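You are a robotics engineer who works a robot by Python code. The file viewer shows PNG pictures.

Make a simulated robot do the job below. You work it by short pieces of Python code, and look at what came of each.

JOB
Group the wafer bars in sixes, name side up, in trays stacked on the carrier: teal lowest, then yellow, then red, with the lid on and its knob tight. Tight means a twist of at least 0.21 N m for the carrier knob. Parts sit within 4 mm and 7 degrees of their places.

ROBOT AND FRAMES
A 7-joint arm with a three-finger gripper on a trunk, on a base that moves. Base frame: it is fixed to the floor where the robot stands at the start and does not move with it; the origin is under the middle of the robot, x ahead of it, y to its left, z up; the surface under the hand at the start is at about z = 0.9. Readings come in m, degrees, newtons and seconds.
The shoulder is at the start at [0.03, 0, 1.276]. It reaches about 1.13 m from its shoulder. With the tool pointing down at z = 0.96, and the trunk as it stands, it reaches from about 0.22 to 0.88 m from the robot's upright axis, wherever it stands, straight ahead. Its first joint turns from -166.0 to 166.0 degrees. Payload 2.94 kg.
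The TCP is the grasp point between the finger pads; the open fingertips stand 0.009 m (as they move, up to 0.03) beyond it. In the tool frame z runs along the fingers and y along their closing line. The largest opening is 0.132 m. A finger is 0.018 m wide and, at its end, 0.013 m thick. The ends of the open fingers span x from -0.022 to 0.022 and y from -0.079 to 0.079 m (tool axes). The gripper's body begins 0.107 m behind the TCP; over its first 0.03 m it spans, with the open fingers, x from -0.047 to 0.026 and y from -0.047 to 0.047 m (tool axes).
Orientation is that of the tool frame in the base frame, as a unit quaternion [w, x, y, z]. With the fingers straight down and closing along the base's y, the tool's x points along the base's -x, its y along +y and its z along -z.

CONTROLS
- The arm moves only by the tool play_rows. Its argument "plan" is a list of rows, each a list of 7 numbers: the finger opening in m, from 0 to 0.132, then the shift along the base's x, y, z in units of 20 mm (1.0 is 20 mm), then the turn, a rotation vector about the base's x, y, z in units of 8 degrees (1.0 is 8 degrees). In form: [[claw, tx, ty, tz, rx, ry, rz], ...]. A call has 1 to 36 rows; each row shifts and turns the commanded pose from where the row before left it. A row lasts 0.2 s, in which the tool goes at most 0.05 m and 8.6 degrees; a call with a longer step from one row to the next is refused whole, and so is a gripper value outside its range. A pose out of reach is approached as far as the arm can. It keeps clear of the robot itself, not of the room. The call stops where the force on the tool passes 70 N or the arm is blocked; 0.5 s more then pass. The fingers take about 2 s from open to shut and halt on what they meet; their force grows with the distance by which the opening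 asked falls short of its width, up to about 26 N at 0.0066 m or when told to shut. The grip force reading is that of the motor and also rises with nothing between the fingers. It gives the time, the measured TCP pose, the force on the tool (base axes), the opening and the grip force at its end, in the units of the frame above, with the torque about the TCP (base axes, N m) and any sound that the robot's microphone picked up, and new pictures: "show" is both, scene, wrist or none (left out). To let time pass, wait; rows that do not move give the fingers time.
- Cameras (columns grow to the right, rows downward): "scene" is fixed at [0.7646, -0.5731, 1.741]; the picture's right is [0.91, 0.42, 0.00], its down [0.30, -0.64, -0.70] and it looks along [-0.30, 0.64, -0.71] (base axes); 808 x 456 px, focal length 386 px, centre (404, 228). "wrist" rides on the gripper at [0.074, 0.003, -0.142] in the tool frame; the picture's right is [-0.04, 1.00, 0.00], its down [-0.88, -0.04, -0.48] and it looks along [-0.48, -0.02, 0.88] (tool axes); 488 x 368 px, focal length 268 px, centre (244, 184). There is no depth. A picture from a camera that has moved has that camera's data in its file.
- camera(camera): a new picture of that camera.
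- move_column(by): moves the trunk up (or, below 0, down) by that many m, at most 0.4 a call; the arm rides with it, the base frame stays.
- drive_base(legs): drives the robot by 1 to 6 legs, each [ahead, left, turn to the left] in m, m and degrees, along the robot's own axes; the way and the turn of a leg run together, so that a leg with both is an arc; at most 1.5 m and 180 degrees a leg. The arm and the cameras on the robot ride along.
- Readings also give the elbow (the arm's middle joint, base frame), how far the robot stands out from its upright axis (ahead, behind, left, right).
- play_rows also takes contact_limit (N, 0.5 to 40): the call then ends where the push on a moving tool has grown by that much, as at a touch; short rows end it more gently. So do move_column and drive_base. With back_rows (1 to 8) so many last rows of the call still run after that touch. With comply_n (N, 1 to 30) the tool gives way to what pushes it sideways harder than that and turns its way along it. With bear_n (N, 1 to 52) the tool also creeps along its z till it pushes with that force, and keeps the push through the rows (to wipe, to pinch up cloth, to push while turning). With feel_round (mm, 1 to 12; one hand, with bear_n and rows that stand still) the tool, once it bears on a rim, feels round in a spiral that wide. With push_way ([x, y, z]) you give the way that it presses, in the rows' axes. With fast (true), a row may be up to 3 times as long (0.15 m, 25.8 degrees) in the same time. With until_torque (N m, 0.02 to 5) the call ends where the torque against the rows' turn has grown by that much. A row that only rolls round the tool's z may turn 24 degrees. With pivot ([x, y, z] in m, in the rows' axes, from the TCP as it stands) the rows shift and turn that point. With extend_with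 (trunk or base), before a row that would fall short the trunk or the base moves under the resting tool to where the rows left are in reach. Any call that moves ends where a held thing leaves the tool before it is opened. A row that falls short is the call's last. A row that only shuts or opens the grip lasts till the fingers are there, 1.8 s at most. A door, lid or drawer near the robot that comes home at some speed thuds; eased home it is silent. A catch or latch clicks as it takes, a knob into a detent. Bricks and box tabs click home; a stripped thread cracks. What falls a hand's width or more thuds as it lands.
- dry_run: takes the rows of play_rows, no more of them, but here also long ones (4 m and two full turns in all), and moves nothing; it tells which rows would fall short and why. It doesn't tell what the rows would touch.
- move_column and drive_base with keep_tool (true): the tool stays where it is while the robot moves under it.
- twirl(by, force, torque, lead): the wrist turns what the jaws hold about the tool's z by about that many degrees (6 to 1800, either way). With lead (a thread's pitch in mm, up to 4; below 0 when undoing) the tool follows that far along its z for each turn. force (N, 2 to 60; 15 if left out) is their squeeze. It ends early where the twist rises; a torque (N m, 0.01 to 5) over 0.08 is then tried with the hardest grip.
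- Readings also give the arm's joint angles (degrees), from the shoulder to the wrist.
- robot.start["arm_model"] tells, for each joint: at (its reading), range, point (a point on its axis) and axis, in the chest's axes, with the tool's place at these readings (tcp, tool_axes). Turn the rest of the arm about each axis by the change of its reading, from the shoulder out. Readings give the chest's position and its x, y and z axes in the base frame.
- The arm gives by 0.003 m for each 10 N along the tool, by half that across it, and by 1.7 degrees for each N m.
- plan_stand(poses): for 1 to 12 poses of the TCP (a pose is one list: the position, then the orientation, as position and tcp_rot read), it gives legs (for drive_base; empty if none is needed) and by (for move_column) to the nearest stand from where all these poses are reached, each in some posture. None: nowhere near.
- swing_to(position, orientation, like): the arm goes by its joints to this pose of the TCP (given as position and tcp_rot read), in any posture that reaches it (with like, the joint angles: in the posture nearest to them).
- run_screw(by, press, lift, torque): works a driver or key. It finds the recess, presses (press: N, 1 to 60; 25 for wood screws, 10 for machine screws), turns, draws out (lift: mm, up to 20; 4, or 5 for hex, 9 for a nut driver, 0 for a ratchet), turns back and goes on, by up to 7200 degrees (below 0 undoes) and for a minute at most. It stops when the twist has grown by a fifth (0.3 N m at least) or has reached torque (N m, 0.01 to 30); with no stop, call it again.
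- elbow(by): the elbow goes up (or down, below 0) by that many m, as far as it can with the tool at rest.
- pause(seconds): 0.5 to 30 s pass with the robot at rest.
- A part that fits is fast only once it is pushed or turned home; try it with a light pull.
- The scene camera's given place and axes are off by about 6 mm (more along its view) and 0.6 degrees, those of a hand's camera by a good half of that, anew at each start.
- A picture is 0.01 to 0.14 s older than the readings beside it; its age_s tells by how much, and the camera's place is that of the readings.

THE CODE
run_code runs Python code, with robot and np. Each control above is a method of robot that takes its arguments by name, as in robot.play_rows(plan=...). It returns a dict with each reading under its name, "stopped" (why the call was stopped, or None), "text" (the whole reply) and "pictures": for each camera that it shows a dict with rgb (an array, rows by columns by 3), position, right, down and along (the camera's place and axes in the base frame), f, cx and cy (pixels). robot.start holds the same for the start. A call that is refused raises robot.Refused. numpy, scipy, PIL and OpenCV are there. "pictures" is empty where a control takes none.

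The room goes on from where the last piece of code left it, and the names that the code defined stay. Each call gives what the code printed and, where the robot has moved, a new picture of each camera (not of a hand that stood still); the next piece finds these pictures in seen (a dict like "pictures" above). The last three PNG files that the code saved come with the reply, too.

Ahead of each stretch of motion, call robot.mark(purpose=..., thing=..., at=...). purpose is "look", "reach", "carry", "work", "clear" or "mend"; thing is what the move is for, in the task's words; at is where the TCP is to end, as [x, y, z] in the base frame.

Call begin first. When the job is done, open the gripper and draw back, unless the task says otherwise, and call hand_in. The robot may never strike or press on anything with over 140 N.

Request:
begin()

```text
The code runs in /workdir/runs/start0.
time: 0.0
position: [0.4527, 0.2266, 1.2563]
tcp_rot: [-0.001, 0.001, 1.0, -0.001]
ft_force: [-0.8, 0.8, 0.0]
torque: [0.0, -0.02, -0.01]
grip_width: 0.1319
grip_force: 0.2
joint angles: [-28.2, 0.3, 14.7, 106.1, 0.0, 58.7, 28.2]
elbow: [0.1145, 0.0487, 1.7043]
trunk travel left (down, up): [-0.339, 0.201]
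robot x, y, heading: [-0.0002, -0.0005, 0.1]
stands out: [0.515, 0.27, 0.316, 0.27]
chest position: [0.0044, 0.004, 1.2748]
chest axes: [[1.0, 0.0, -0.0032], [0.0, 1.0, -0.0024], [0.0032, 0.0024, 1.0]]
at 0 s; pictures: scene, wrist
```

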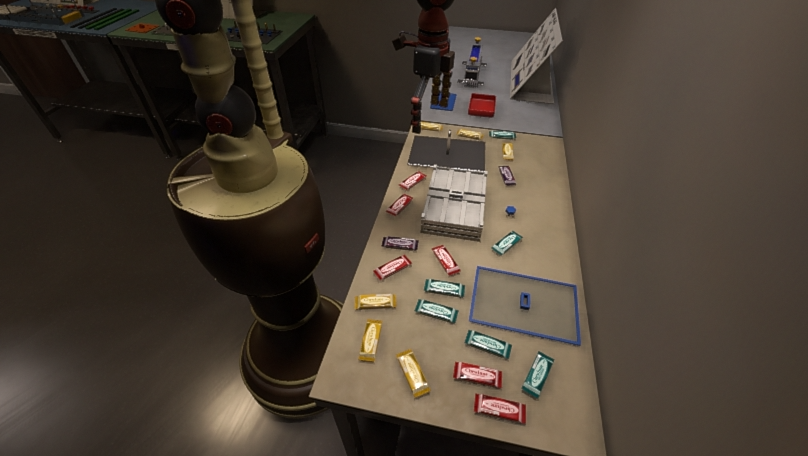

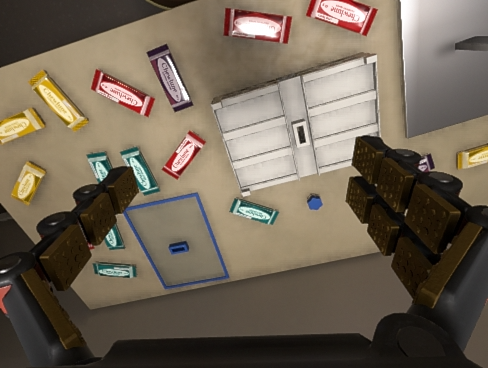

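```python
from PIL import Image
import cv2
S=robot.start
print(S.keys())
print(S['text'])
print(S['arm_model'])
for k,v in S['pictures'].items():
    print(k,{a:b for a,b in v.items() if a!='rgb'})
def save(im,name,box=None,s=3):
    a=im['rgb'] if isinstance(im,dict) else im
    a=np.asarray(a).astype(np.uint8)
    if box: a=a[box[1]:box[3],box[0]:box[2]]
    a=cv2.resize(a,None,fx=s,fy=s,interpolation=cv2.INTER_CUBIC)
    Image.fromarray(a).save(name)
sc0=S['pictures']['scene'];wr0=S['pictures']['wrist']
save(sc0,'a.png',(370,90,600,270),6)
save(sc0,'b.png',(320,220,610,450),5)
save(wr0,'c.png',None,3)
```

```text
dict_keys(['stopped', 'text', 'time', 'position', 'tcp_rot', 'ft_force', 'torque', 'grip_width', 'grip_force', 'joint angles', 'elbow', 'trunk travel left (down, up)', 'robot x, y, heading', 'stands out', 'chest position', 'chest axes', 'pictures', 'arm_model'])
time: 0.0
position: [0.4527, 0.2266, 1.2563]
tcp_rot: [-0.001, 0.001, 1.0, -0.001]
ft_force: [-0.8, 0.8, 0.0]
torque: [0.0, -0.02, -0.01]
grip_width: 0.1319
grip_force: 0.2
joint angles: [-28.2, 0.3, 14.7, 106.1, 0.0, 58.7, 28.2]
elbow: [0.1145, 0.0487, 1.7043]
trunk travel left (down, up): [-0.339, 0.201]
robot x, y, heading: [-0.0002, -0.0005, 0.1]
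stands out: [0.515, 0.27, 0.316, 0.27]
chest position: [0.0044, 0.004, 1.2748]
chest axes: [[1.0, 0.0, -0.0032], [0.0, 1.0, -0.0024], [0.0032, 0.0024, 1.0]]
{'at': [-28.24, 0.32, 14.73, 106.14, 0.01, 58.65, 28.23], 'range': [[-164.0, 164.0], [-84.0, 118.0], [-26.0, 95.0], [2.0, 147.0], [-164.0, 164.0], [-115.0, 115.0], [-172.0, 172.0]], 'point': [[0.0265, -0.0026, -0.1768], [0.026, -0.003, 0.0012], [0.0264, -0.003, 0.2248], [0.1122, 0.043, 0.4303], [0.2309, 0.1067, 0.3979], [0.4429, 0.2207, 0.2535], [0.4432, 0.2209, 0.1835]], 'axis': [[0.0032, 0.0024, -1.0], [-0.4731, 0.881, 0.0006], [-0.4731, 0.881, 0.0006], [-0.4731, 0.881, 0.0006], [0.7552, 0.4059, -0.5147], [-0.4731, 0.881, 0.0007], [0.0054, 0.0037, -1.0]], 'slides': [False, False, False, False, False, False, False], 'tcp': [0.4443, 0.2217, -0.0145], 'tool_axes': [[-1.0, 0.0, -0.0054], [0.0, 1.0, 0.0037], [0.0054, 0.0037, -1.0]]}
scene {'position': array([ 0.7646, -0.5731,  1.741 ]), 'right': array([0.9055, 0.4244, 0.    ]), 'down': array([ 0.3016, -0.6435, -0.7035]), 'along': array([-0.2986,  0.637 , -0.7106]), 'f': 386.3, 'cx': 404.0, 'cy': 228.0, 'age_s': 0.121}
wrist {'position': array([0.378 , 0.2312, 1.3979]), 'right': array([ 4.250e-02,  9.991e-01, -6.000e-04]), 'down': array([ 0.8793, -0.0371,  0.4748]), 'along': array([ 0.4743, -0.0208, -0.8801]), 'f': 268.3, 'cx': 244.0, 'cy': 184.0, 'age_s': 0.11}
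at 0 s; pictures: a.png, b.png, c.png
```

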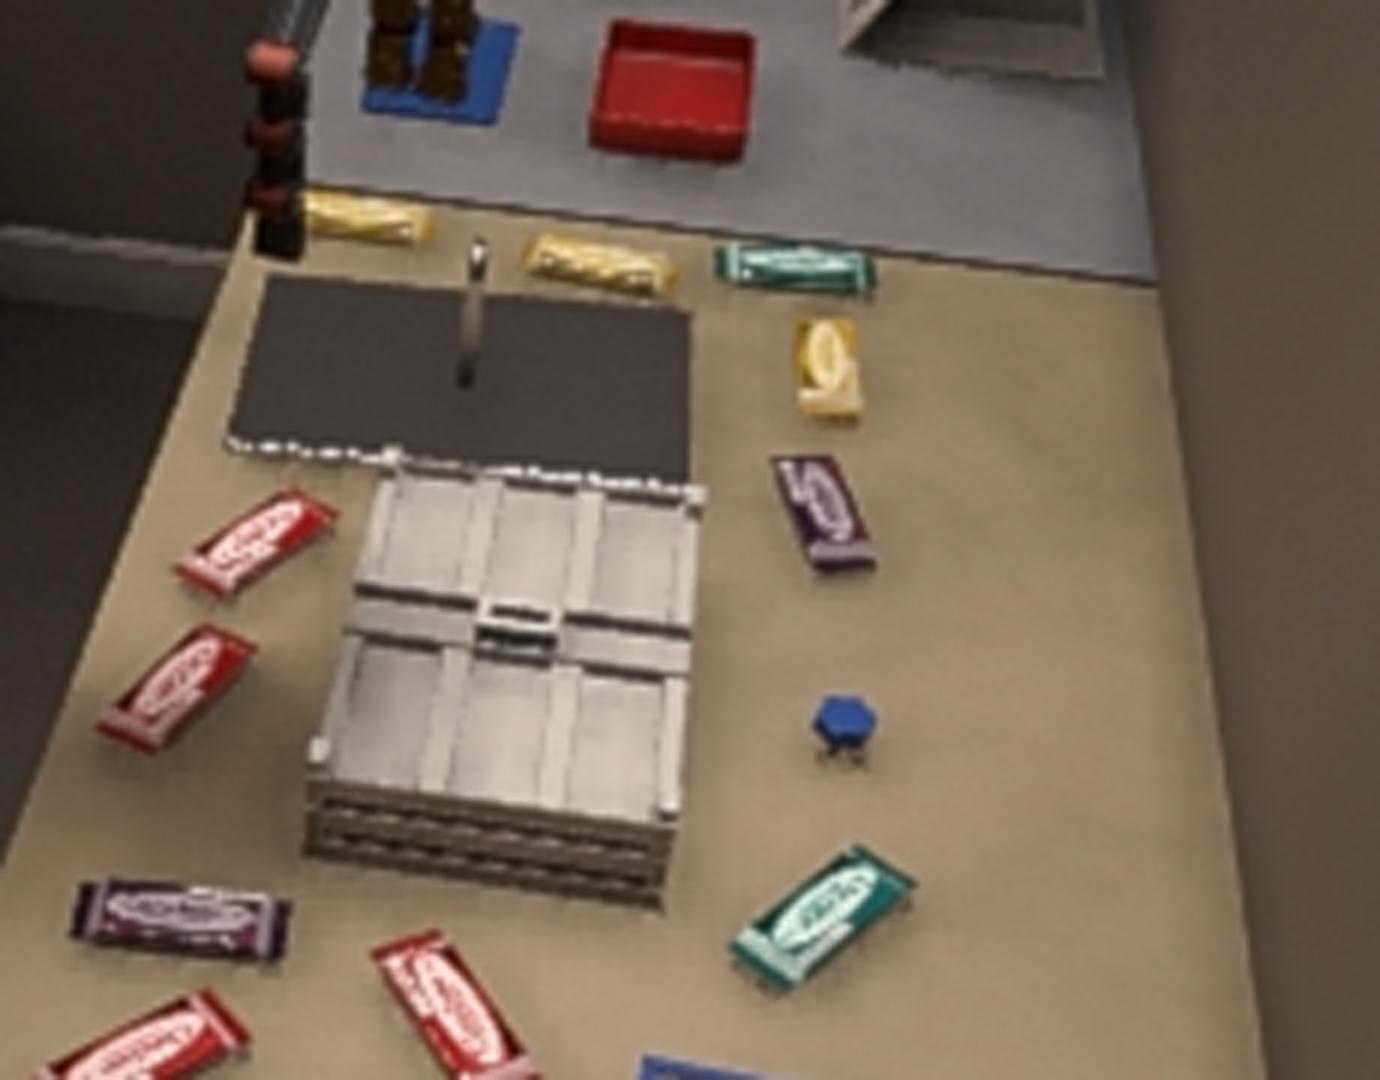

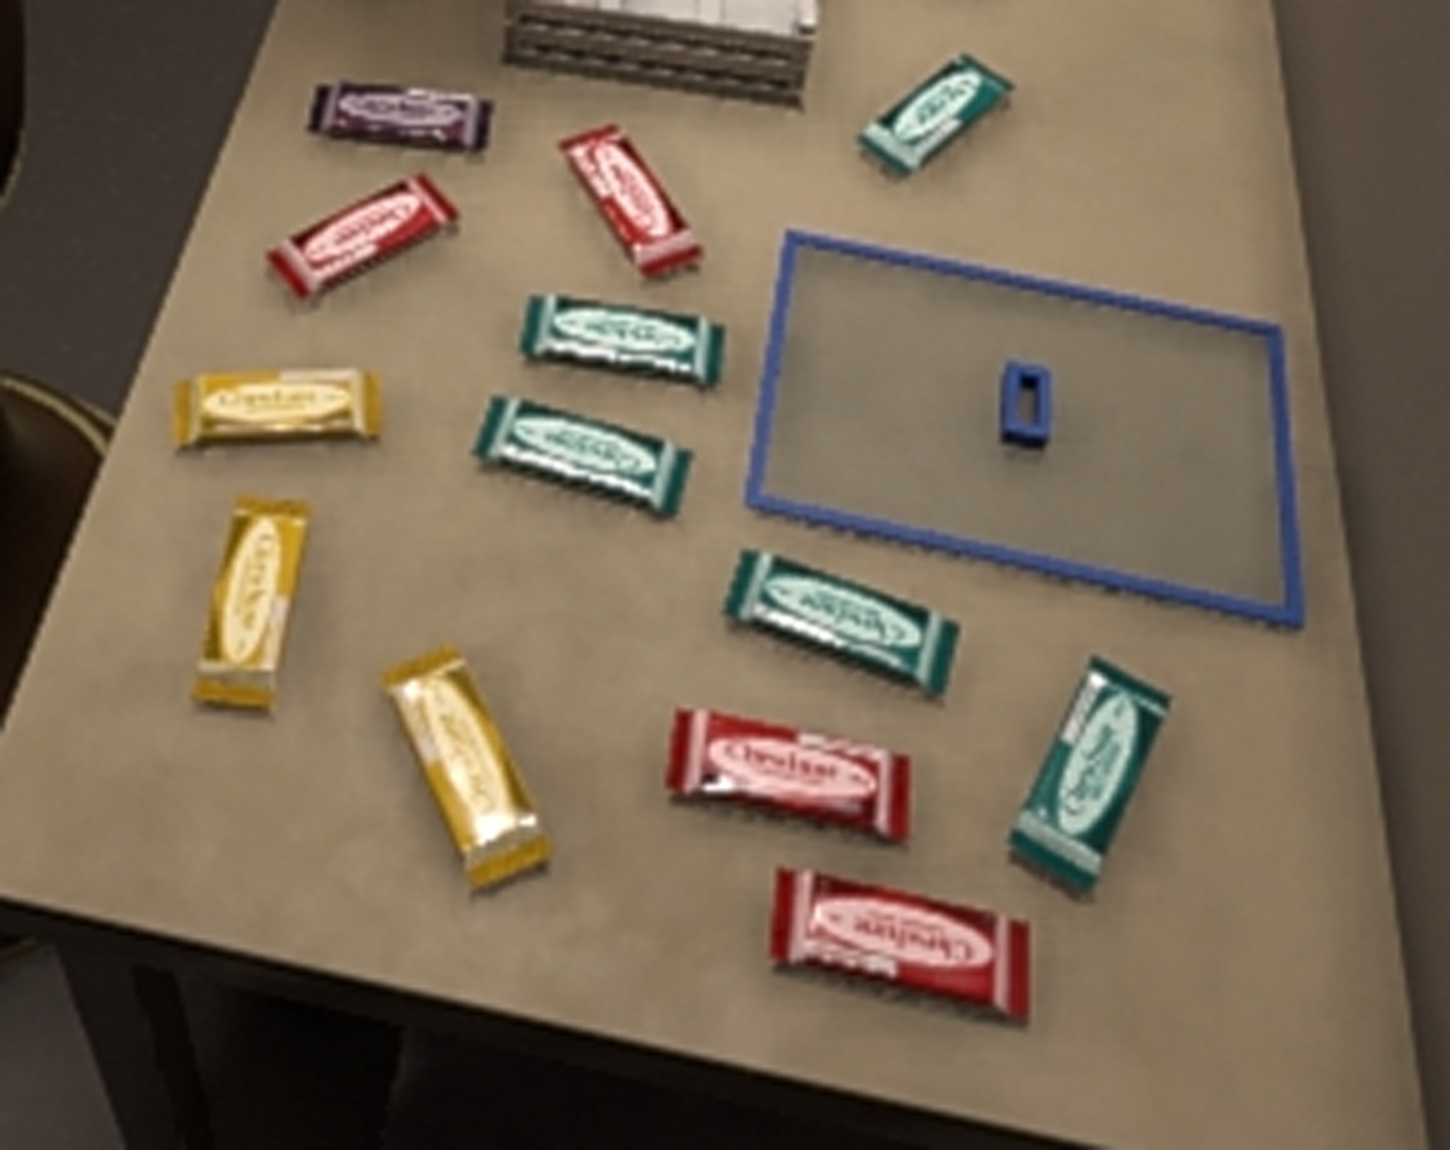

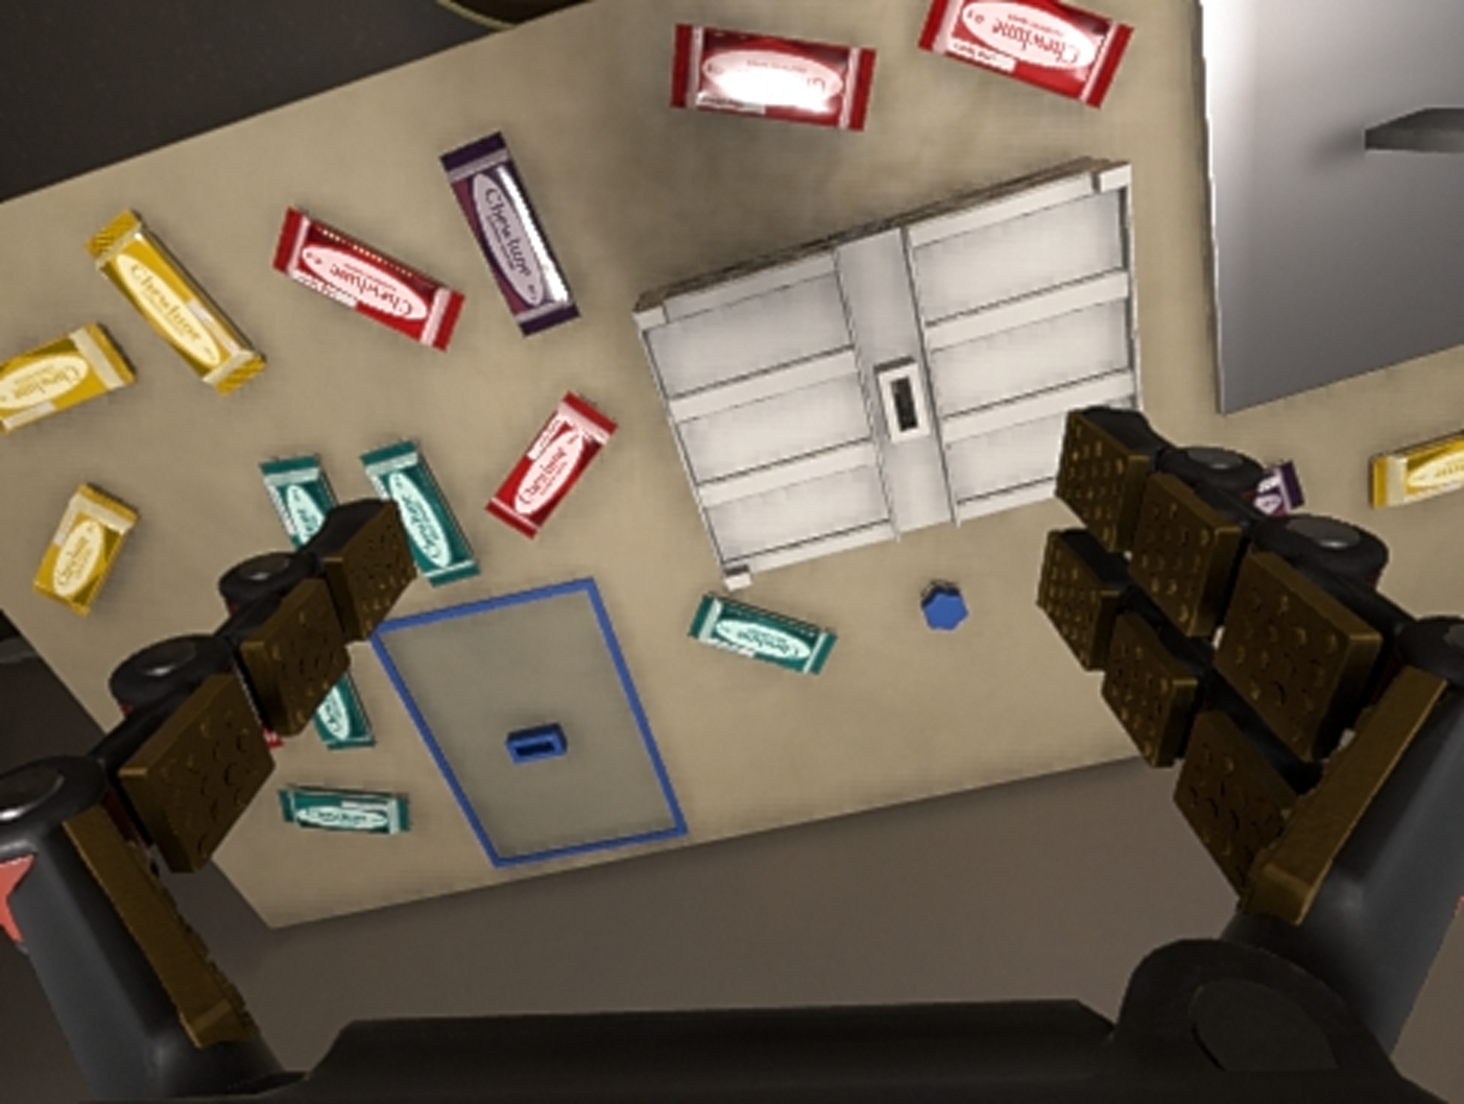

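```python
def ray(c,u,v):
    d=np.array(c['along'])+np.array(c['right'])*(u-c['cx'])/c['f']+np.array(c['down'])*(v-c['cy'])/c['f']
    return np.array(c['position']),d/np.linalg.norm(d)
def onz(c,u,v,z):
    p,d=ray(c,u,v); return p+d*(z-p[2])/d[2]
def proj(c,P):
    P=np.asarray(P,float)-np.array(c['position'])
    w=P@np.array(c['along'])
    return np.stack([c['cx']+c['f']*(P@np.array(c['right']))/w,c['cy']+c['f']*(P@np.array(c['down']))/w],-1)
def tri(obs):
    A=np.zeros((3,3));b=np.zeros(3);rs=[]
    for c,u,v in obs:
        p,d=ray(c,u,v);M=np.eye(3)-np.outer(d,d);A+=M;b+=M@p;rs.append((M,p))
    X=np.linalg.solve(A,b)
    return X,[float(np.linalg.norm(M@(X-p))) for M,p in rs]
def ortho(c,z,x0,x1,y0,y1,res=0.001,name=None,grid=0.05):
    # picture: right=+y, down=+x
    xs=np.arange(x0,x1,res);ys=np.arange(y0,y1,res)
    Y,X=np.meshgrid(ys,xs)
    uv=proj(c,np.stack([X,Y,np.full_like(X,z)],-1)).astype(np.float32)-0.5
    o=cv2.remap(np.asarray(c['rgb']).astype(np.uint8),uv[...,0],uv[...,1],cv2.INTER_CUBIC)
    if name:
        g=o.copy()
        if grid:
            for x in np.arange(np.ceil(x0/grid)*grid,x1,grid):
                r=int(round((x-x0)/res));cv2.line(g,(0,r),(g.shape[1],r),(0,255,255),1);cv2.putText(g,'%.2f'%x,(2,r-2),0,0.45,(255,255,255),1)
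            for y in np.arange(np.ceil(y0/grid)*grid,y1,grid):
                r=int(round((y-y0)/res));cv2.line(g,(r,0),(r,g.shape[0]),(0,255,255),1);cv2.putText(g,'%.2f'%y,(r+2,12),0,0.45,(255,255,255),1)
            g=cv2.addWeighted(g,0.5,o,0.5,0)
        Image.fromarray(g).save(name)
    return o
np.set_printoptions(precision=4,suppress=True)
ortho(sc0,0.905,0.1,1.05,-0.6,0.8,0.001,'a.png',0.1)
ortho(wr0,0.905,0.1,1.05,-0.6,0.8,0.001,'b.png',0.1)
# matches
def A(u,v):return (sc0,370+u/6,90+v/6)
def B(u,v):return (sc0,320+u/5,220+v/5)
def C(u,v):return (wr0,u/3,v/3)
for n,o in dict(lid1=[B(787,230),C(592,578)],lid2=[B(1283,325),C(687,833)],lid3=[B(1305,622),C(495,867)],lid4=[B(746,503),C(370,627)],knob=[A(845,718),C(945,608)],carr=[A(692,312),C(1222,412)],boss=[A(519,614),C(903,404)],lidboss=[B(1027,397),C(536,748)],tray1=[A(392,453),C(1129,166)],tray2=[A(311,745),C(636,316)],tray3=[A(676,805),C(728,590)]).items():
    print(n,tri(o))
```

```text
lid1 (array([0.6596, 0.1219, 0.9104]), [0.002420991714627219, 0.002420991714627188])
lid2 (array([0.916 , 0.1713, 0.9084]), [0.0033873935481047736, 0.0033873935481046015])
lid3 (array([ 0.9494, -0.0003,  0.9087]), [0.0026636882554475524, 0.0026636882554472506])
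lid4 (array([ 0.6944, -0.0472,  0.9064]), [0.000508478173027303, 0.0005084781730274483])
knob (array([0.6871, 0.3684, 0.9248]), [0.0037948881616528224, 0.003794888161652716])
carr (array([0.5305, 0.4711, 1.0497]), [0.030586342400355935, 0.030586342400355893])
boss (array([0.5213, 0.3196, 0.9744]), [0.0027816508929303144, 0.0027816508929304653])
lidboss (array([0.8039, 0.0612, 0.9202]), [0.0019296997447122407, 0.001929699744712336])
tray1 (array([0.4095, 0.4213, 0.9732]), [0.003882011805739484, 0.003882011805739726])
tray2 (array([0.4663, 0.1793, 0.981 ]), [0.0019806437566635663, 0.00198064375666359])
tray3 (array([0.6351, 0.219 , 0.9747]), [0.002757278439440303, 0.0027572784394402625])
at 0 s; pictures: a.png, b.png
```

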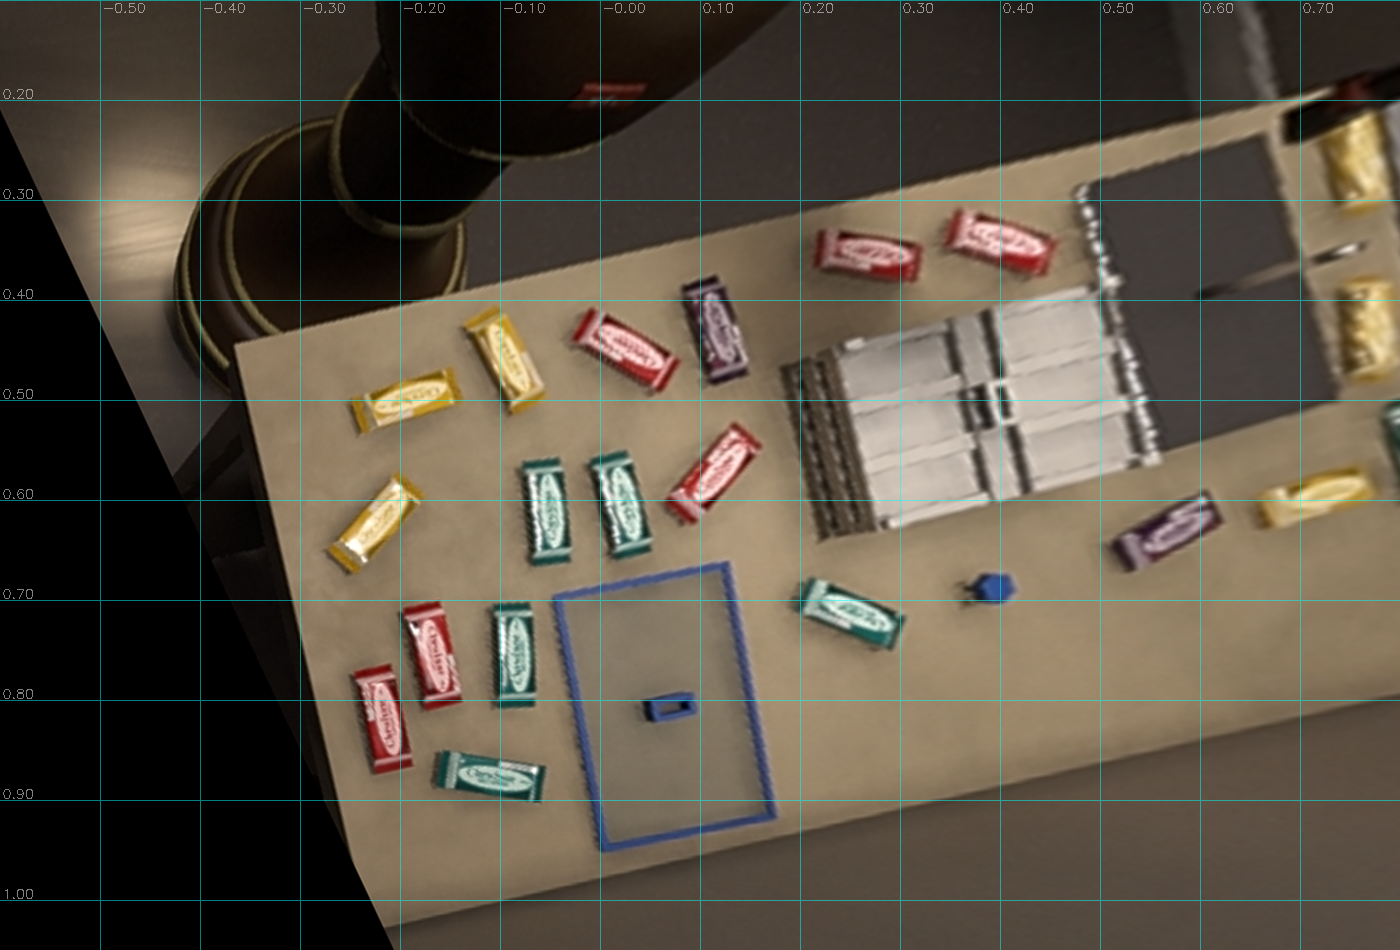

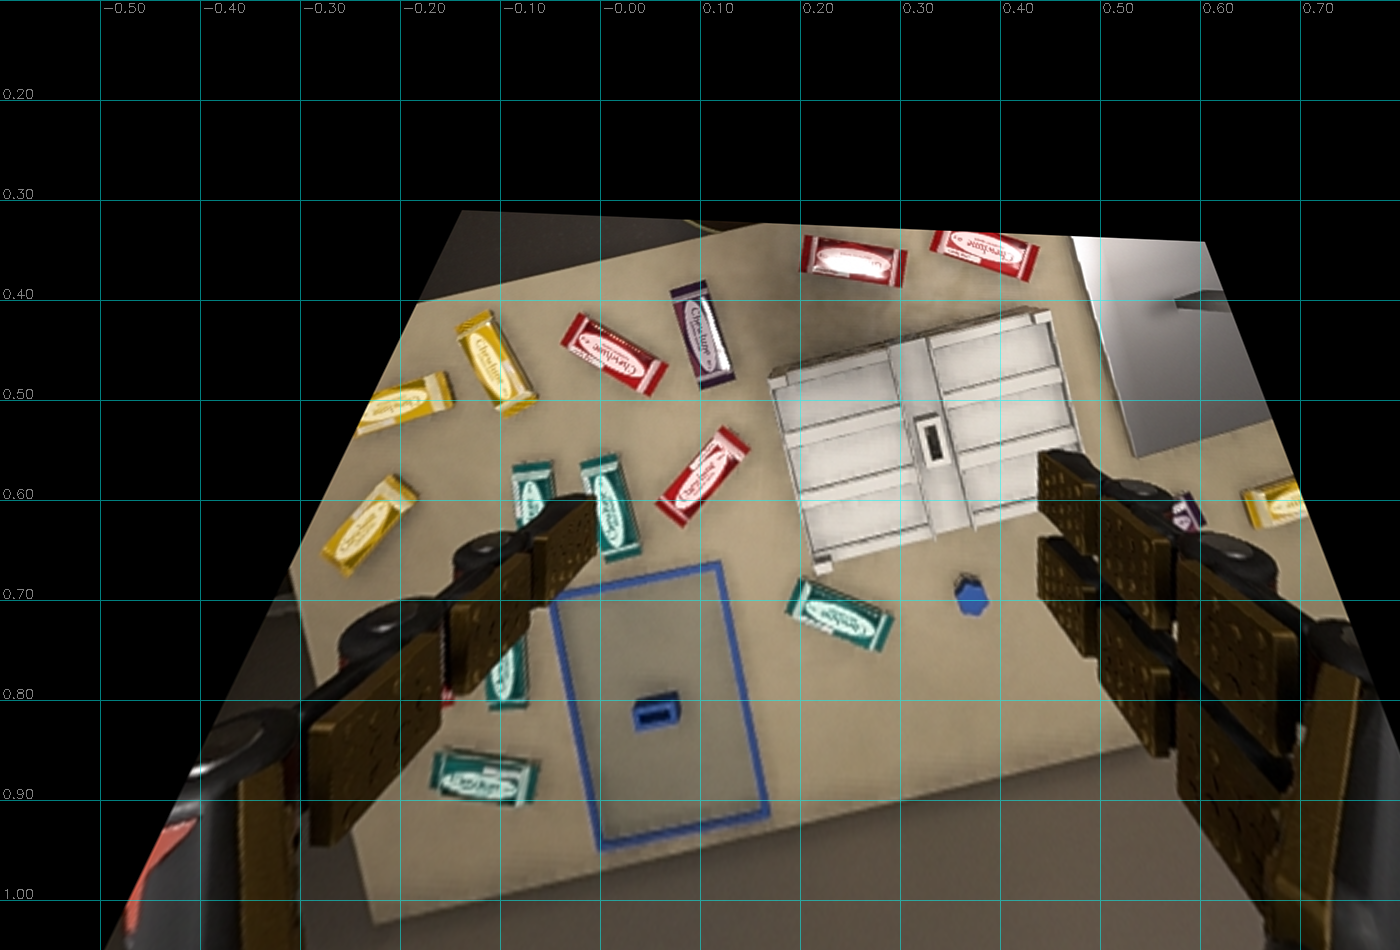

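```python
def shot(cam,n=6):
    cs=[robot.camera(camera=cam)['pictures'][cam] for i in range(n)]
    c=dict(cs[-1]);st=np.array([x['rgb'] for x in cs],float);c['rgb']=st.mean(0).round().astype(np.uint8);c['sd']=st.std(0).mean()
    return c
r=robot.camera(camera='wrist');print(r.keys(),r['text'])
sc0=shot('scene');wr0=shot('wrist');print(sc0['sd'],wr0['sd'])
save(wr0,'a.png',(200,40,400,210),7)
save(sc0,'b.png',(400,112,525,182),11)
save(sc0,'c.png',(410,160,525,250),11)
```

```text
dict_keys(['stopped', 'text', 'taken', 'pictures']) taken
0.6625804688058892 3.6849693072243697
at 0 s; pictures: a.png, b.png, c.png
```

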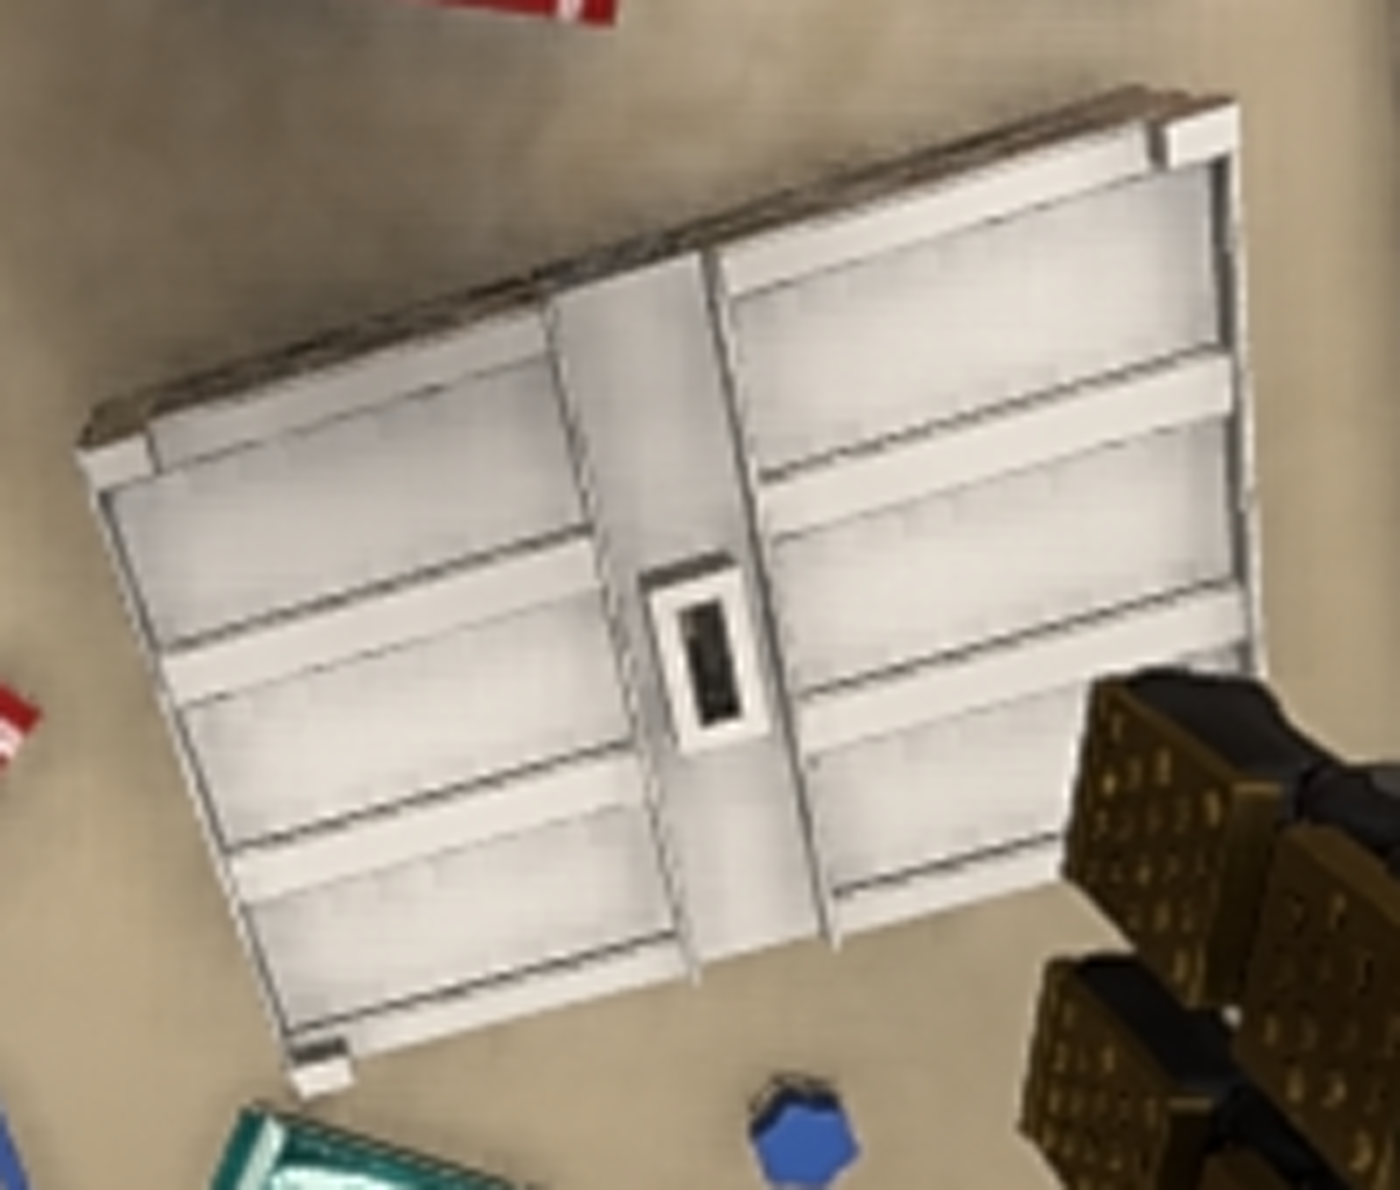

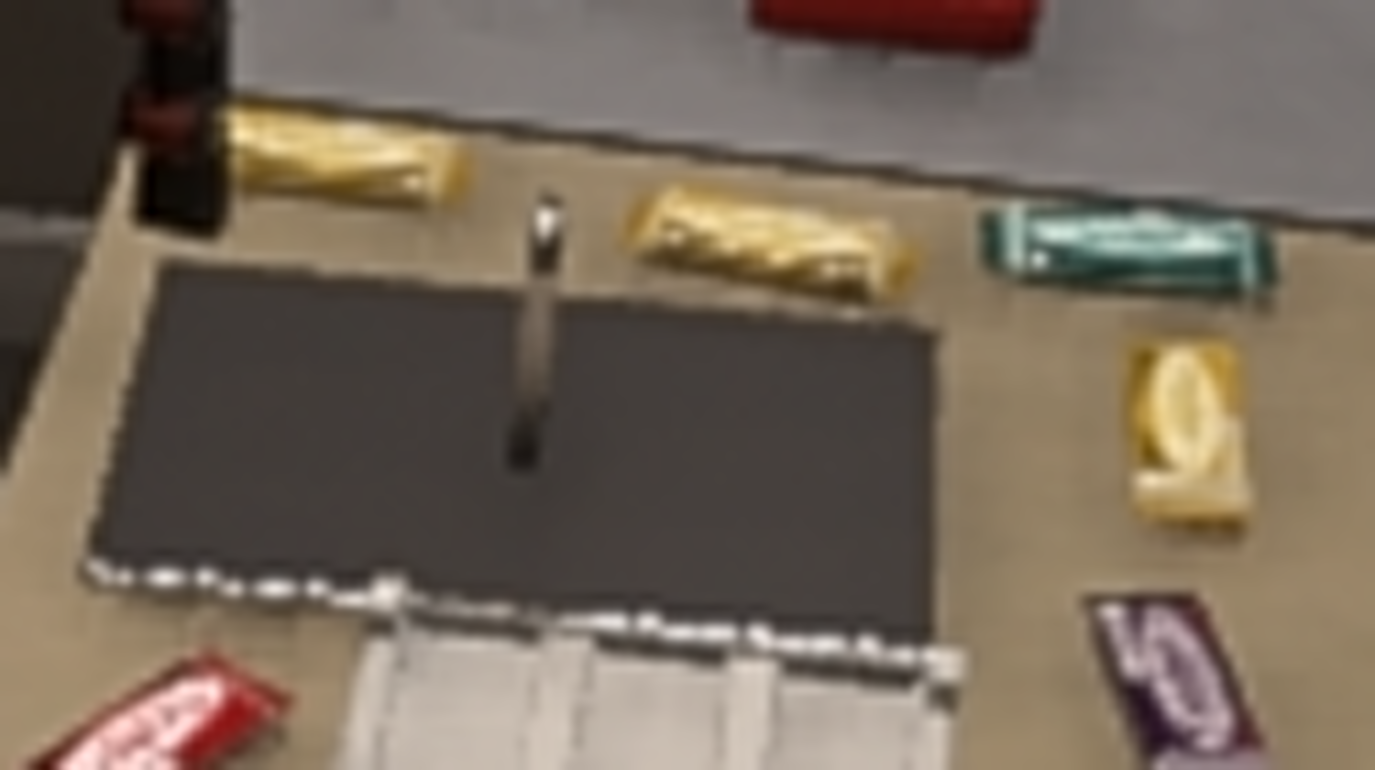

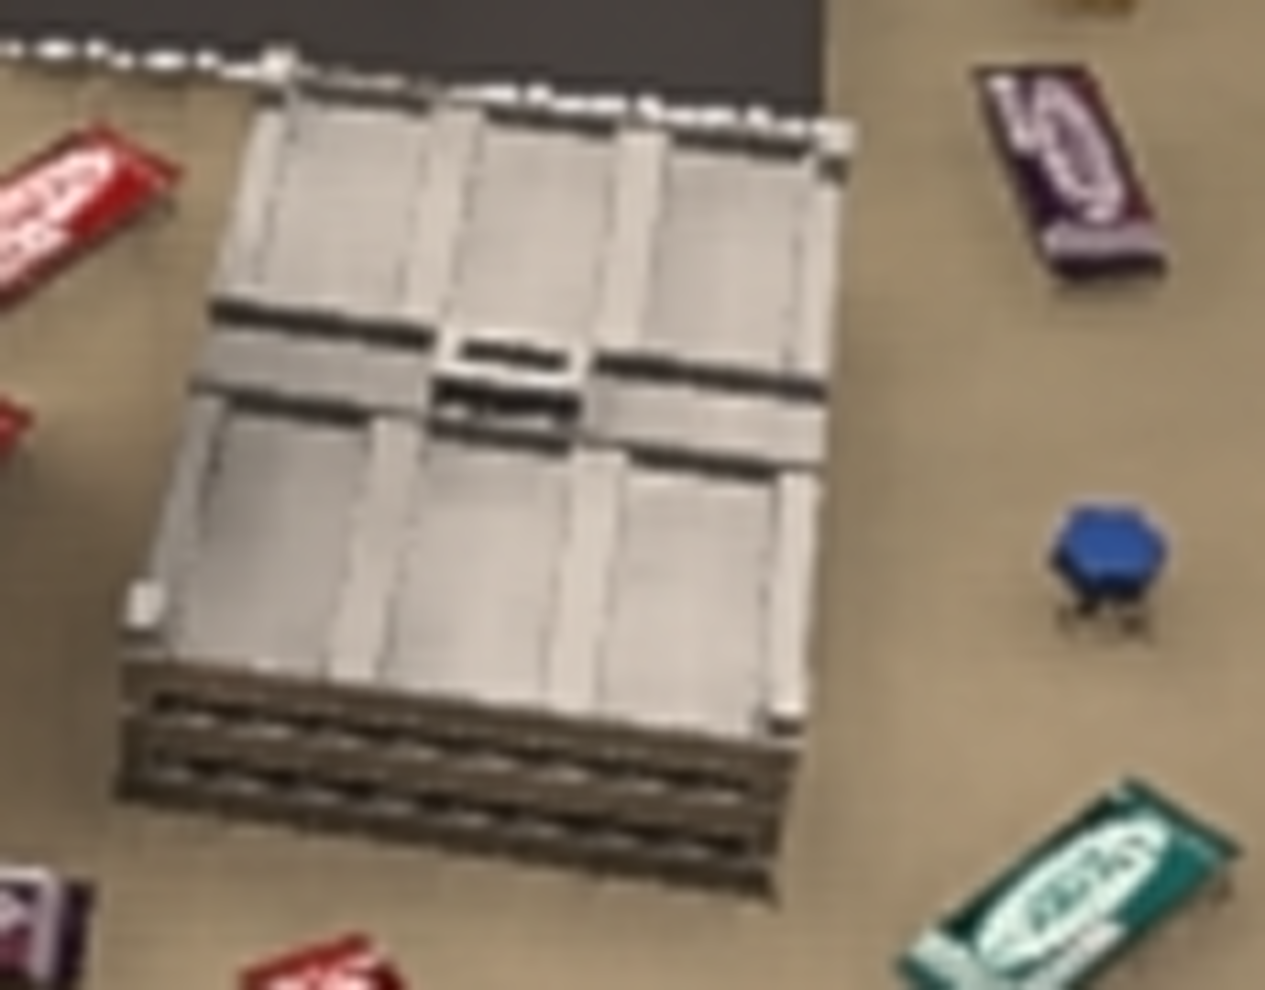

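```python
from scipy.spatial.transform import Rotation as Rot
from scipy.optimize import least_squares
R0=Rot.from_matrix(np.diag([-1.,1,-1]))
def Ryaw(a): return Rot.from_euler('z',a,degrees=True)*R0
def q2R(q): return Rot.from_quat([q[1],q[2],q[3],q[0]])
def R2q(R): q=R.as_quat(); return [float(q[3]),float(q[0]),float(q[1]),float(q[2])]
ST={'r':S,'claw':0.132,'yaw':0.0}
def cur():
    r=ST['r'];R=q2R(r['tcp_rot']);M=(R*R0.inv()).as_matrix();y=np.degrees(np.arctan2(M[1,0]-M[0,1],M[0,0]+M[1,1]))
    y+=360*np.round((ST['yaw']-y)/360)
    return np.array(r['position'],float),y,R
def upd(r,show=True):
    ST['r']=r;p,y,R=cur();ST['yaw']=y
    if show: print('t',r['time'],'p',p,'yaw %.2f'%y,'tilt',np.degrees((R*Ryaw(y).inv()).as_rotvec())[:2].round(2),'F',r['ft_force'],'T',r['torque'],'w',r['grip_width'],'gf',r['grip_force'],'j7',r['joint angles'][6],'stop',r['stopped'],{k:v for k,v in r.items() if k not in S})
    return r
def mkrows(wps,claw=None,vmax=0.045,acc=0.016,rad=0.05,vend=0.008,claw_at=0.0,tilt=None):
    p,y,R=cur();k=vmax/8.0
    P=[np.r_[p,y]]
    for w in wps: P.append(np.r_[w[:3],w[3] if len(w)>3 else P[-1][3]])
    L=lambda d: np.maximum(np.linalg.norm(d[...,:3],axis=-1),np.abs(d[...,3])*k)
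    D=[P[0]]
    for i in range(1,len(P)-1):
        a,b=P[i-1]-P[i],P[i+1]-P[i];ri=rad[i-1] if np.ndim(rad) else rad
        fa=min(0.5,ri/max(L(a),1e-9));fb=min(0.5,ri/max(L(b),1e-9))
        for t in np.linspace(0,1,20): D.append(P[i]+a*fa*(1-t)**2+b*fb*t*t)
    D.append(P[-1]);D=np.array(D);s=np.r_[0,np.cumsum(L(np.diff(D,axis=0))+1e-12)]
    n=1
    while True:
        i=np.arange(n);v=np.minimum(np.minimum(acc*(i+0.8),vend+acc*(n-1-i)),vmax)
        if v.sum()>=s[-1]:break
        n+=1
    ss=np.cumsum(v)*s[-1]/v.sum();Q=np.stack([np.interp(ss,s,D[:,j]) for j in range(4)],1)
    e0=(R*Ryaw(y).inv()).as_rotvec();e1=np.zeros(3) if tilt is None else (e0 if isinstance(tilt,str) else np.radians(np.r_[tilt,0]))
    rows=[];pp,Rp=p,R
    for j,q in enumerate(Q):
        f=ss[j]/s[-1];Rn=Rot.from_rotvec(e0*(1-f)+e1*f)*Ryaw(q[3])
        c=ST['claw'] if (claw is None or f<claw_at) else claw
        rows.append([float(x) for x in np.r_[c,(q[:3]-pp)/0.02,np.degrees((Rn*Rp.inv()).as_rotvec())/8]]);pp,Rp=q[:3],Rn
    return rows,Q[-1][3]
def go(wps,claw=None,kw={},**o):
    rows,y=mkrows(wps,claw,**o)
    while rows:
        r=robot.play_rows(plan=rows[:36],**kw);ST['claw']=rows[:36][-1][0];ST['yaw']+=sum(x[6] for x in rows[:36])*8;rows=rows[36:]
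        if r['stopped']:break
    return upd(r)
def grip(w,n=1,**kw):
    ST['claw']=w
    return upd(robot.play_rows(plan=[[w,0,0,0,0,0,0]]*n,**kw))
def mark(p,t,at): robot.mark(purpose=p,thing=t,at=[float(x) for x in at[:3]])
ortho(sc0,0.907,0.15,0.8,0.4,0.95,0.0006,'a.png',0.05)
for P in [(0.877,-0.113,0.93,82),(0.877,-0.113,1.03,82),(0.55,0.81,0.93,20),(0.82,-0.217,0.93,10)]:
    rows,_=mkrows([P]);print(P,robot.dry_run(plan=rows)['text'])
print(robot.plan_stand(poses=[[0.877,-0.113,0.93]+R2q(Ryaw(82)),[0.55,0.81,0.93]+R2q(Ryaw(20)),[0.82,-0.217,0.93]+R2q(Ryaw(10))])['text'])
```

```text
(0.877, -0.113, 0.93, 82) every row is in reach
(0.877, -0.113, 1.03, 82) every row is in reach
(0.55, 0.81, 0.93, 20) would fall short: row 14, 15, 16, 17, 18 (row 14: the arm is stretched; short by 0.006 m and 0.0 degrees; no clear posture reaches the last pose from here; it does with the base 0.141 m ahead and 0.141 to the left; with extend_with the robot looks for a place from which the rows are in reach)
(0.82, -0.217, 0.93, 10) every row is in reach
legs: [[0.225, 0.15, 0.0]]
by: 0.1
at 0 s; pictures: scene, wrist, a.png
```

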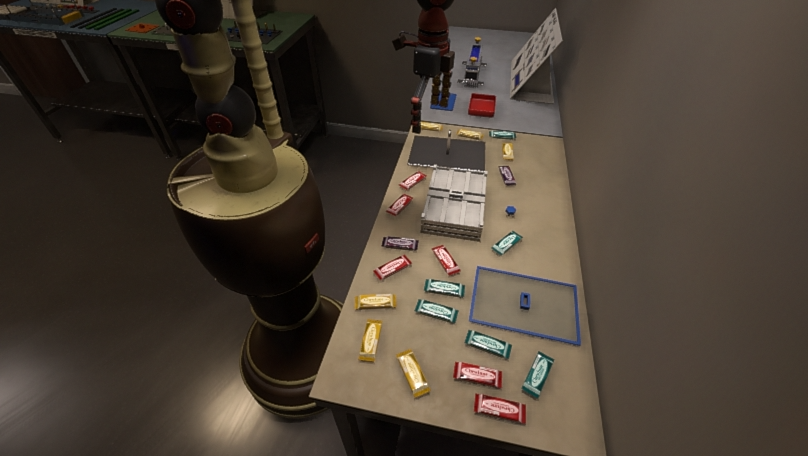

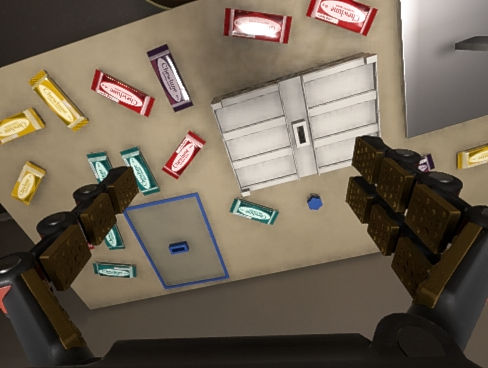

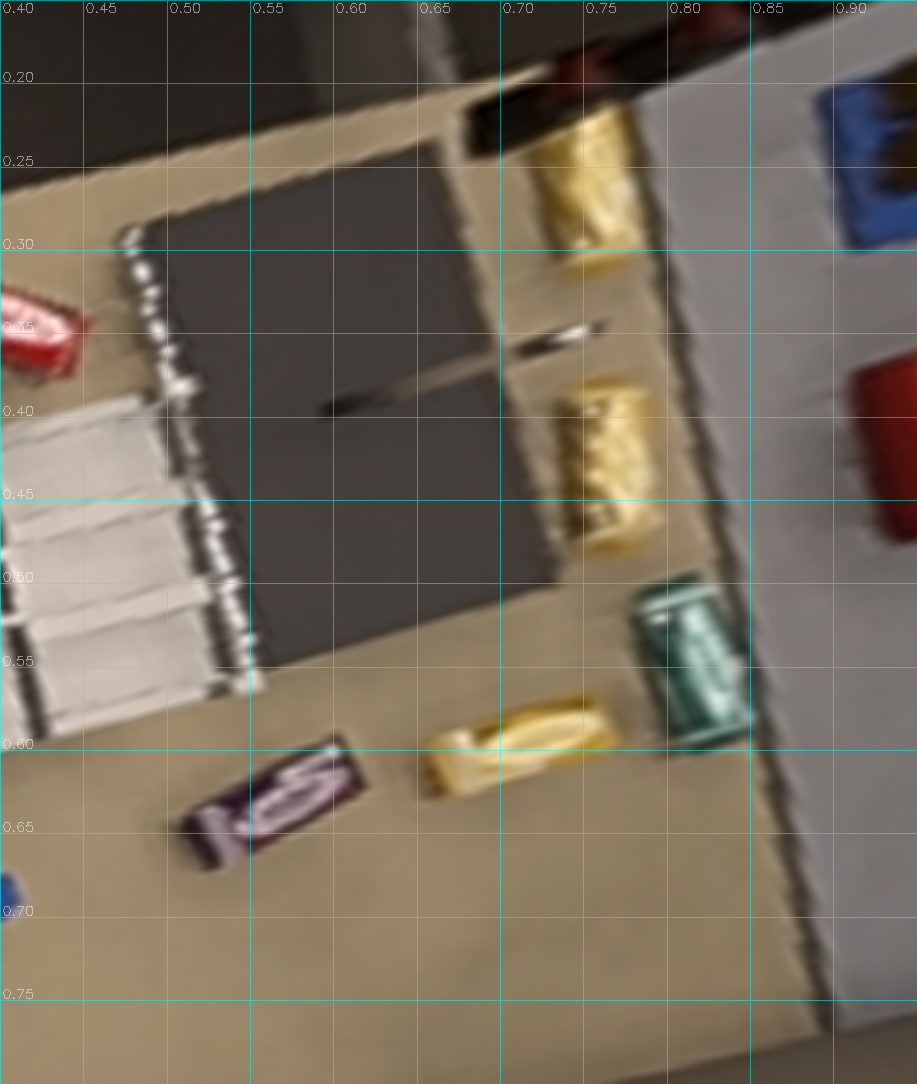

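```python
mark('reach','teal wafer bar',[0.713,0.24,0.932])
go([(0.713,0.24,1.02,66)],claw=0.06)
wr1=shot('wrist');sc1=shot('scene')
print({a:b for a,b in wr1.items() if a!='rgb'})
save(wr1,'a.png');save(sc1,'b.png',(440,120,600,280),7)
```

```text
t 3.4 p [0.7136 0.2416 1.0187] yaw 65.92 tilt [0.13 0.22] F [-0.1, 0.4, 0.1] T [-0.02, -0.01, 0.01] w 0.0593 gf 0.0 j7 -46.9 stop None {"joints allow a turn about the tool's z of": [220.0, -120.0]}
{'position': array([0.6804, 0.1744, 1.1624]), 'right': array([-0.8944,  0.4473,  0.0029]), 'down': array([0.3942, 0.7852, 0.4775]), 'along': array([ 0.2114,  0.4283, -0.8787]), 'f': 268.3, 'cx': 244.0, 'cy': 184.0, 'age_s': 0.127, 'sd': np.float64(5.436775528383177)}
at 3 s; pictures: scene, wrist, a.png, b.png
```

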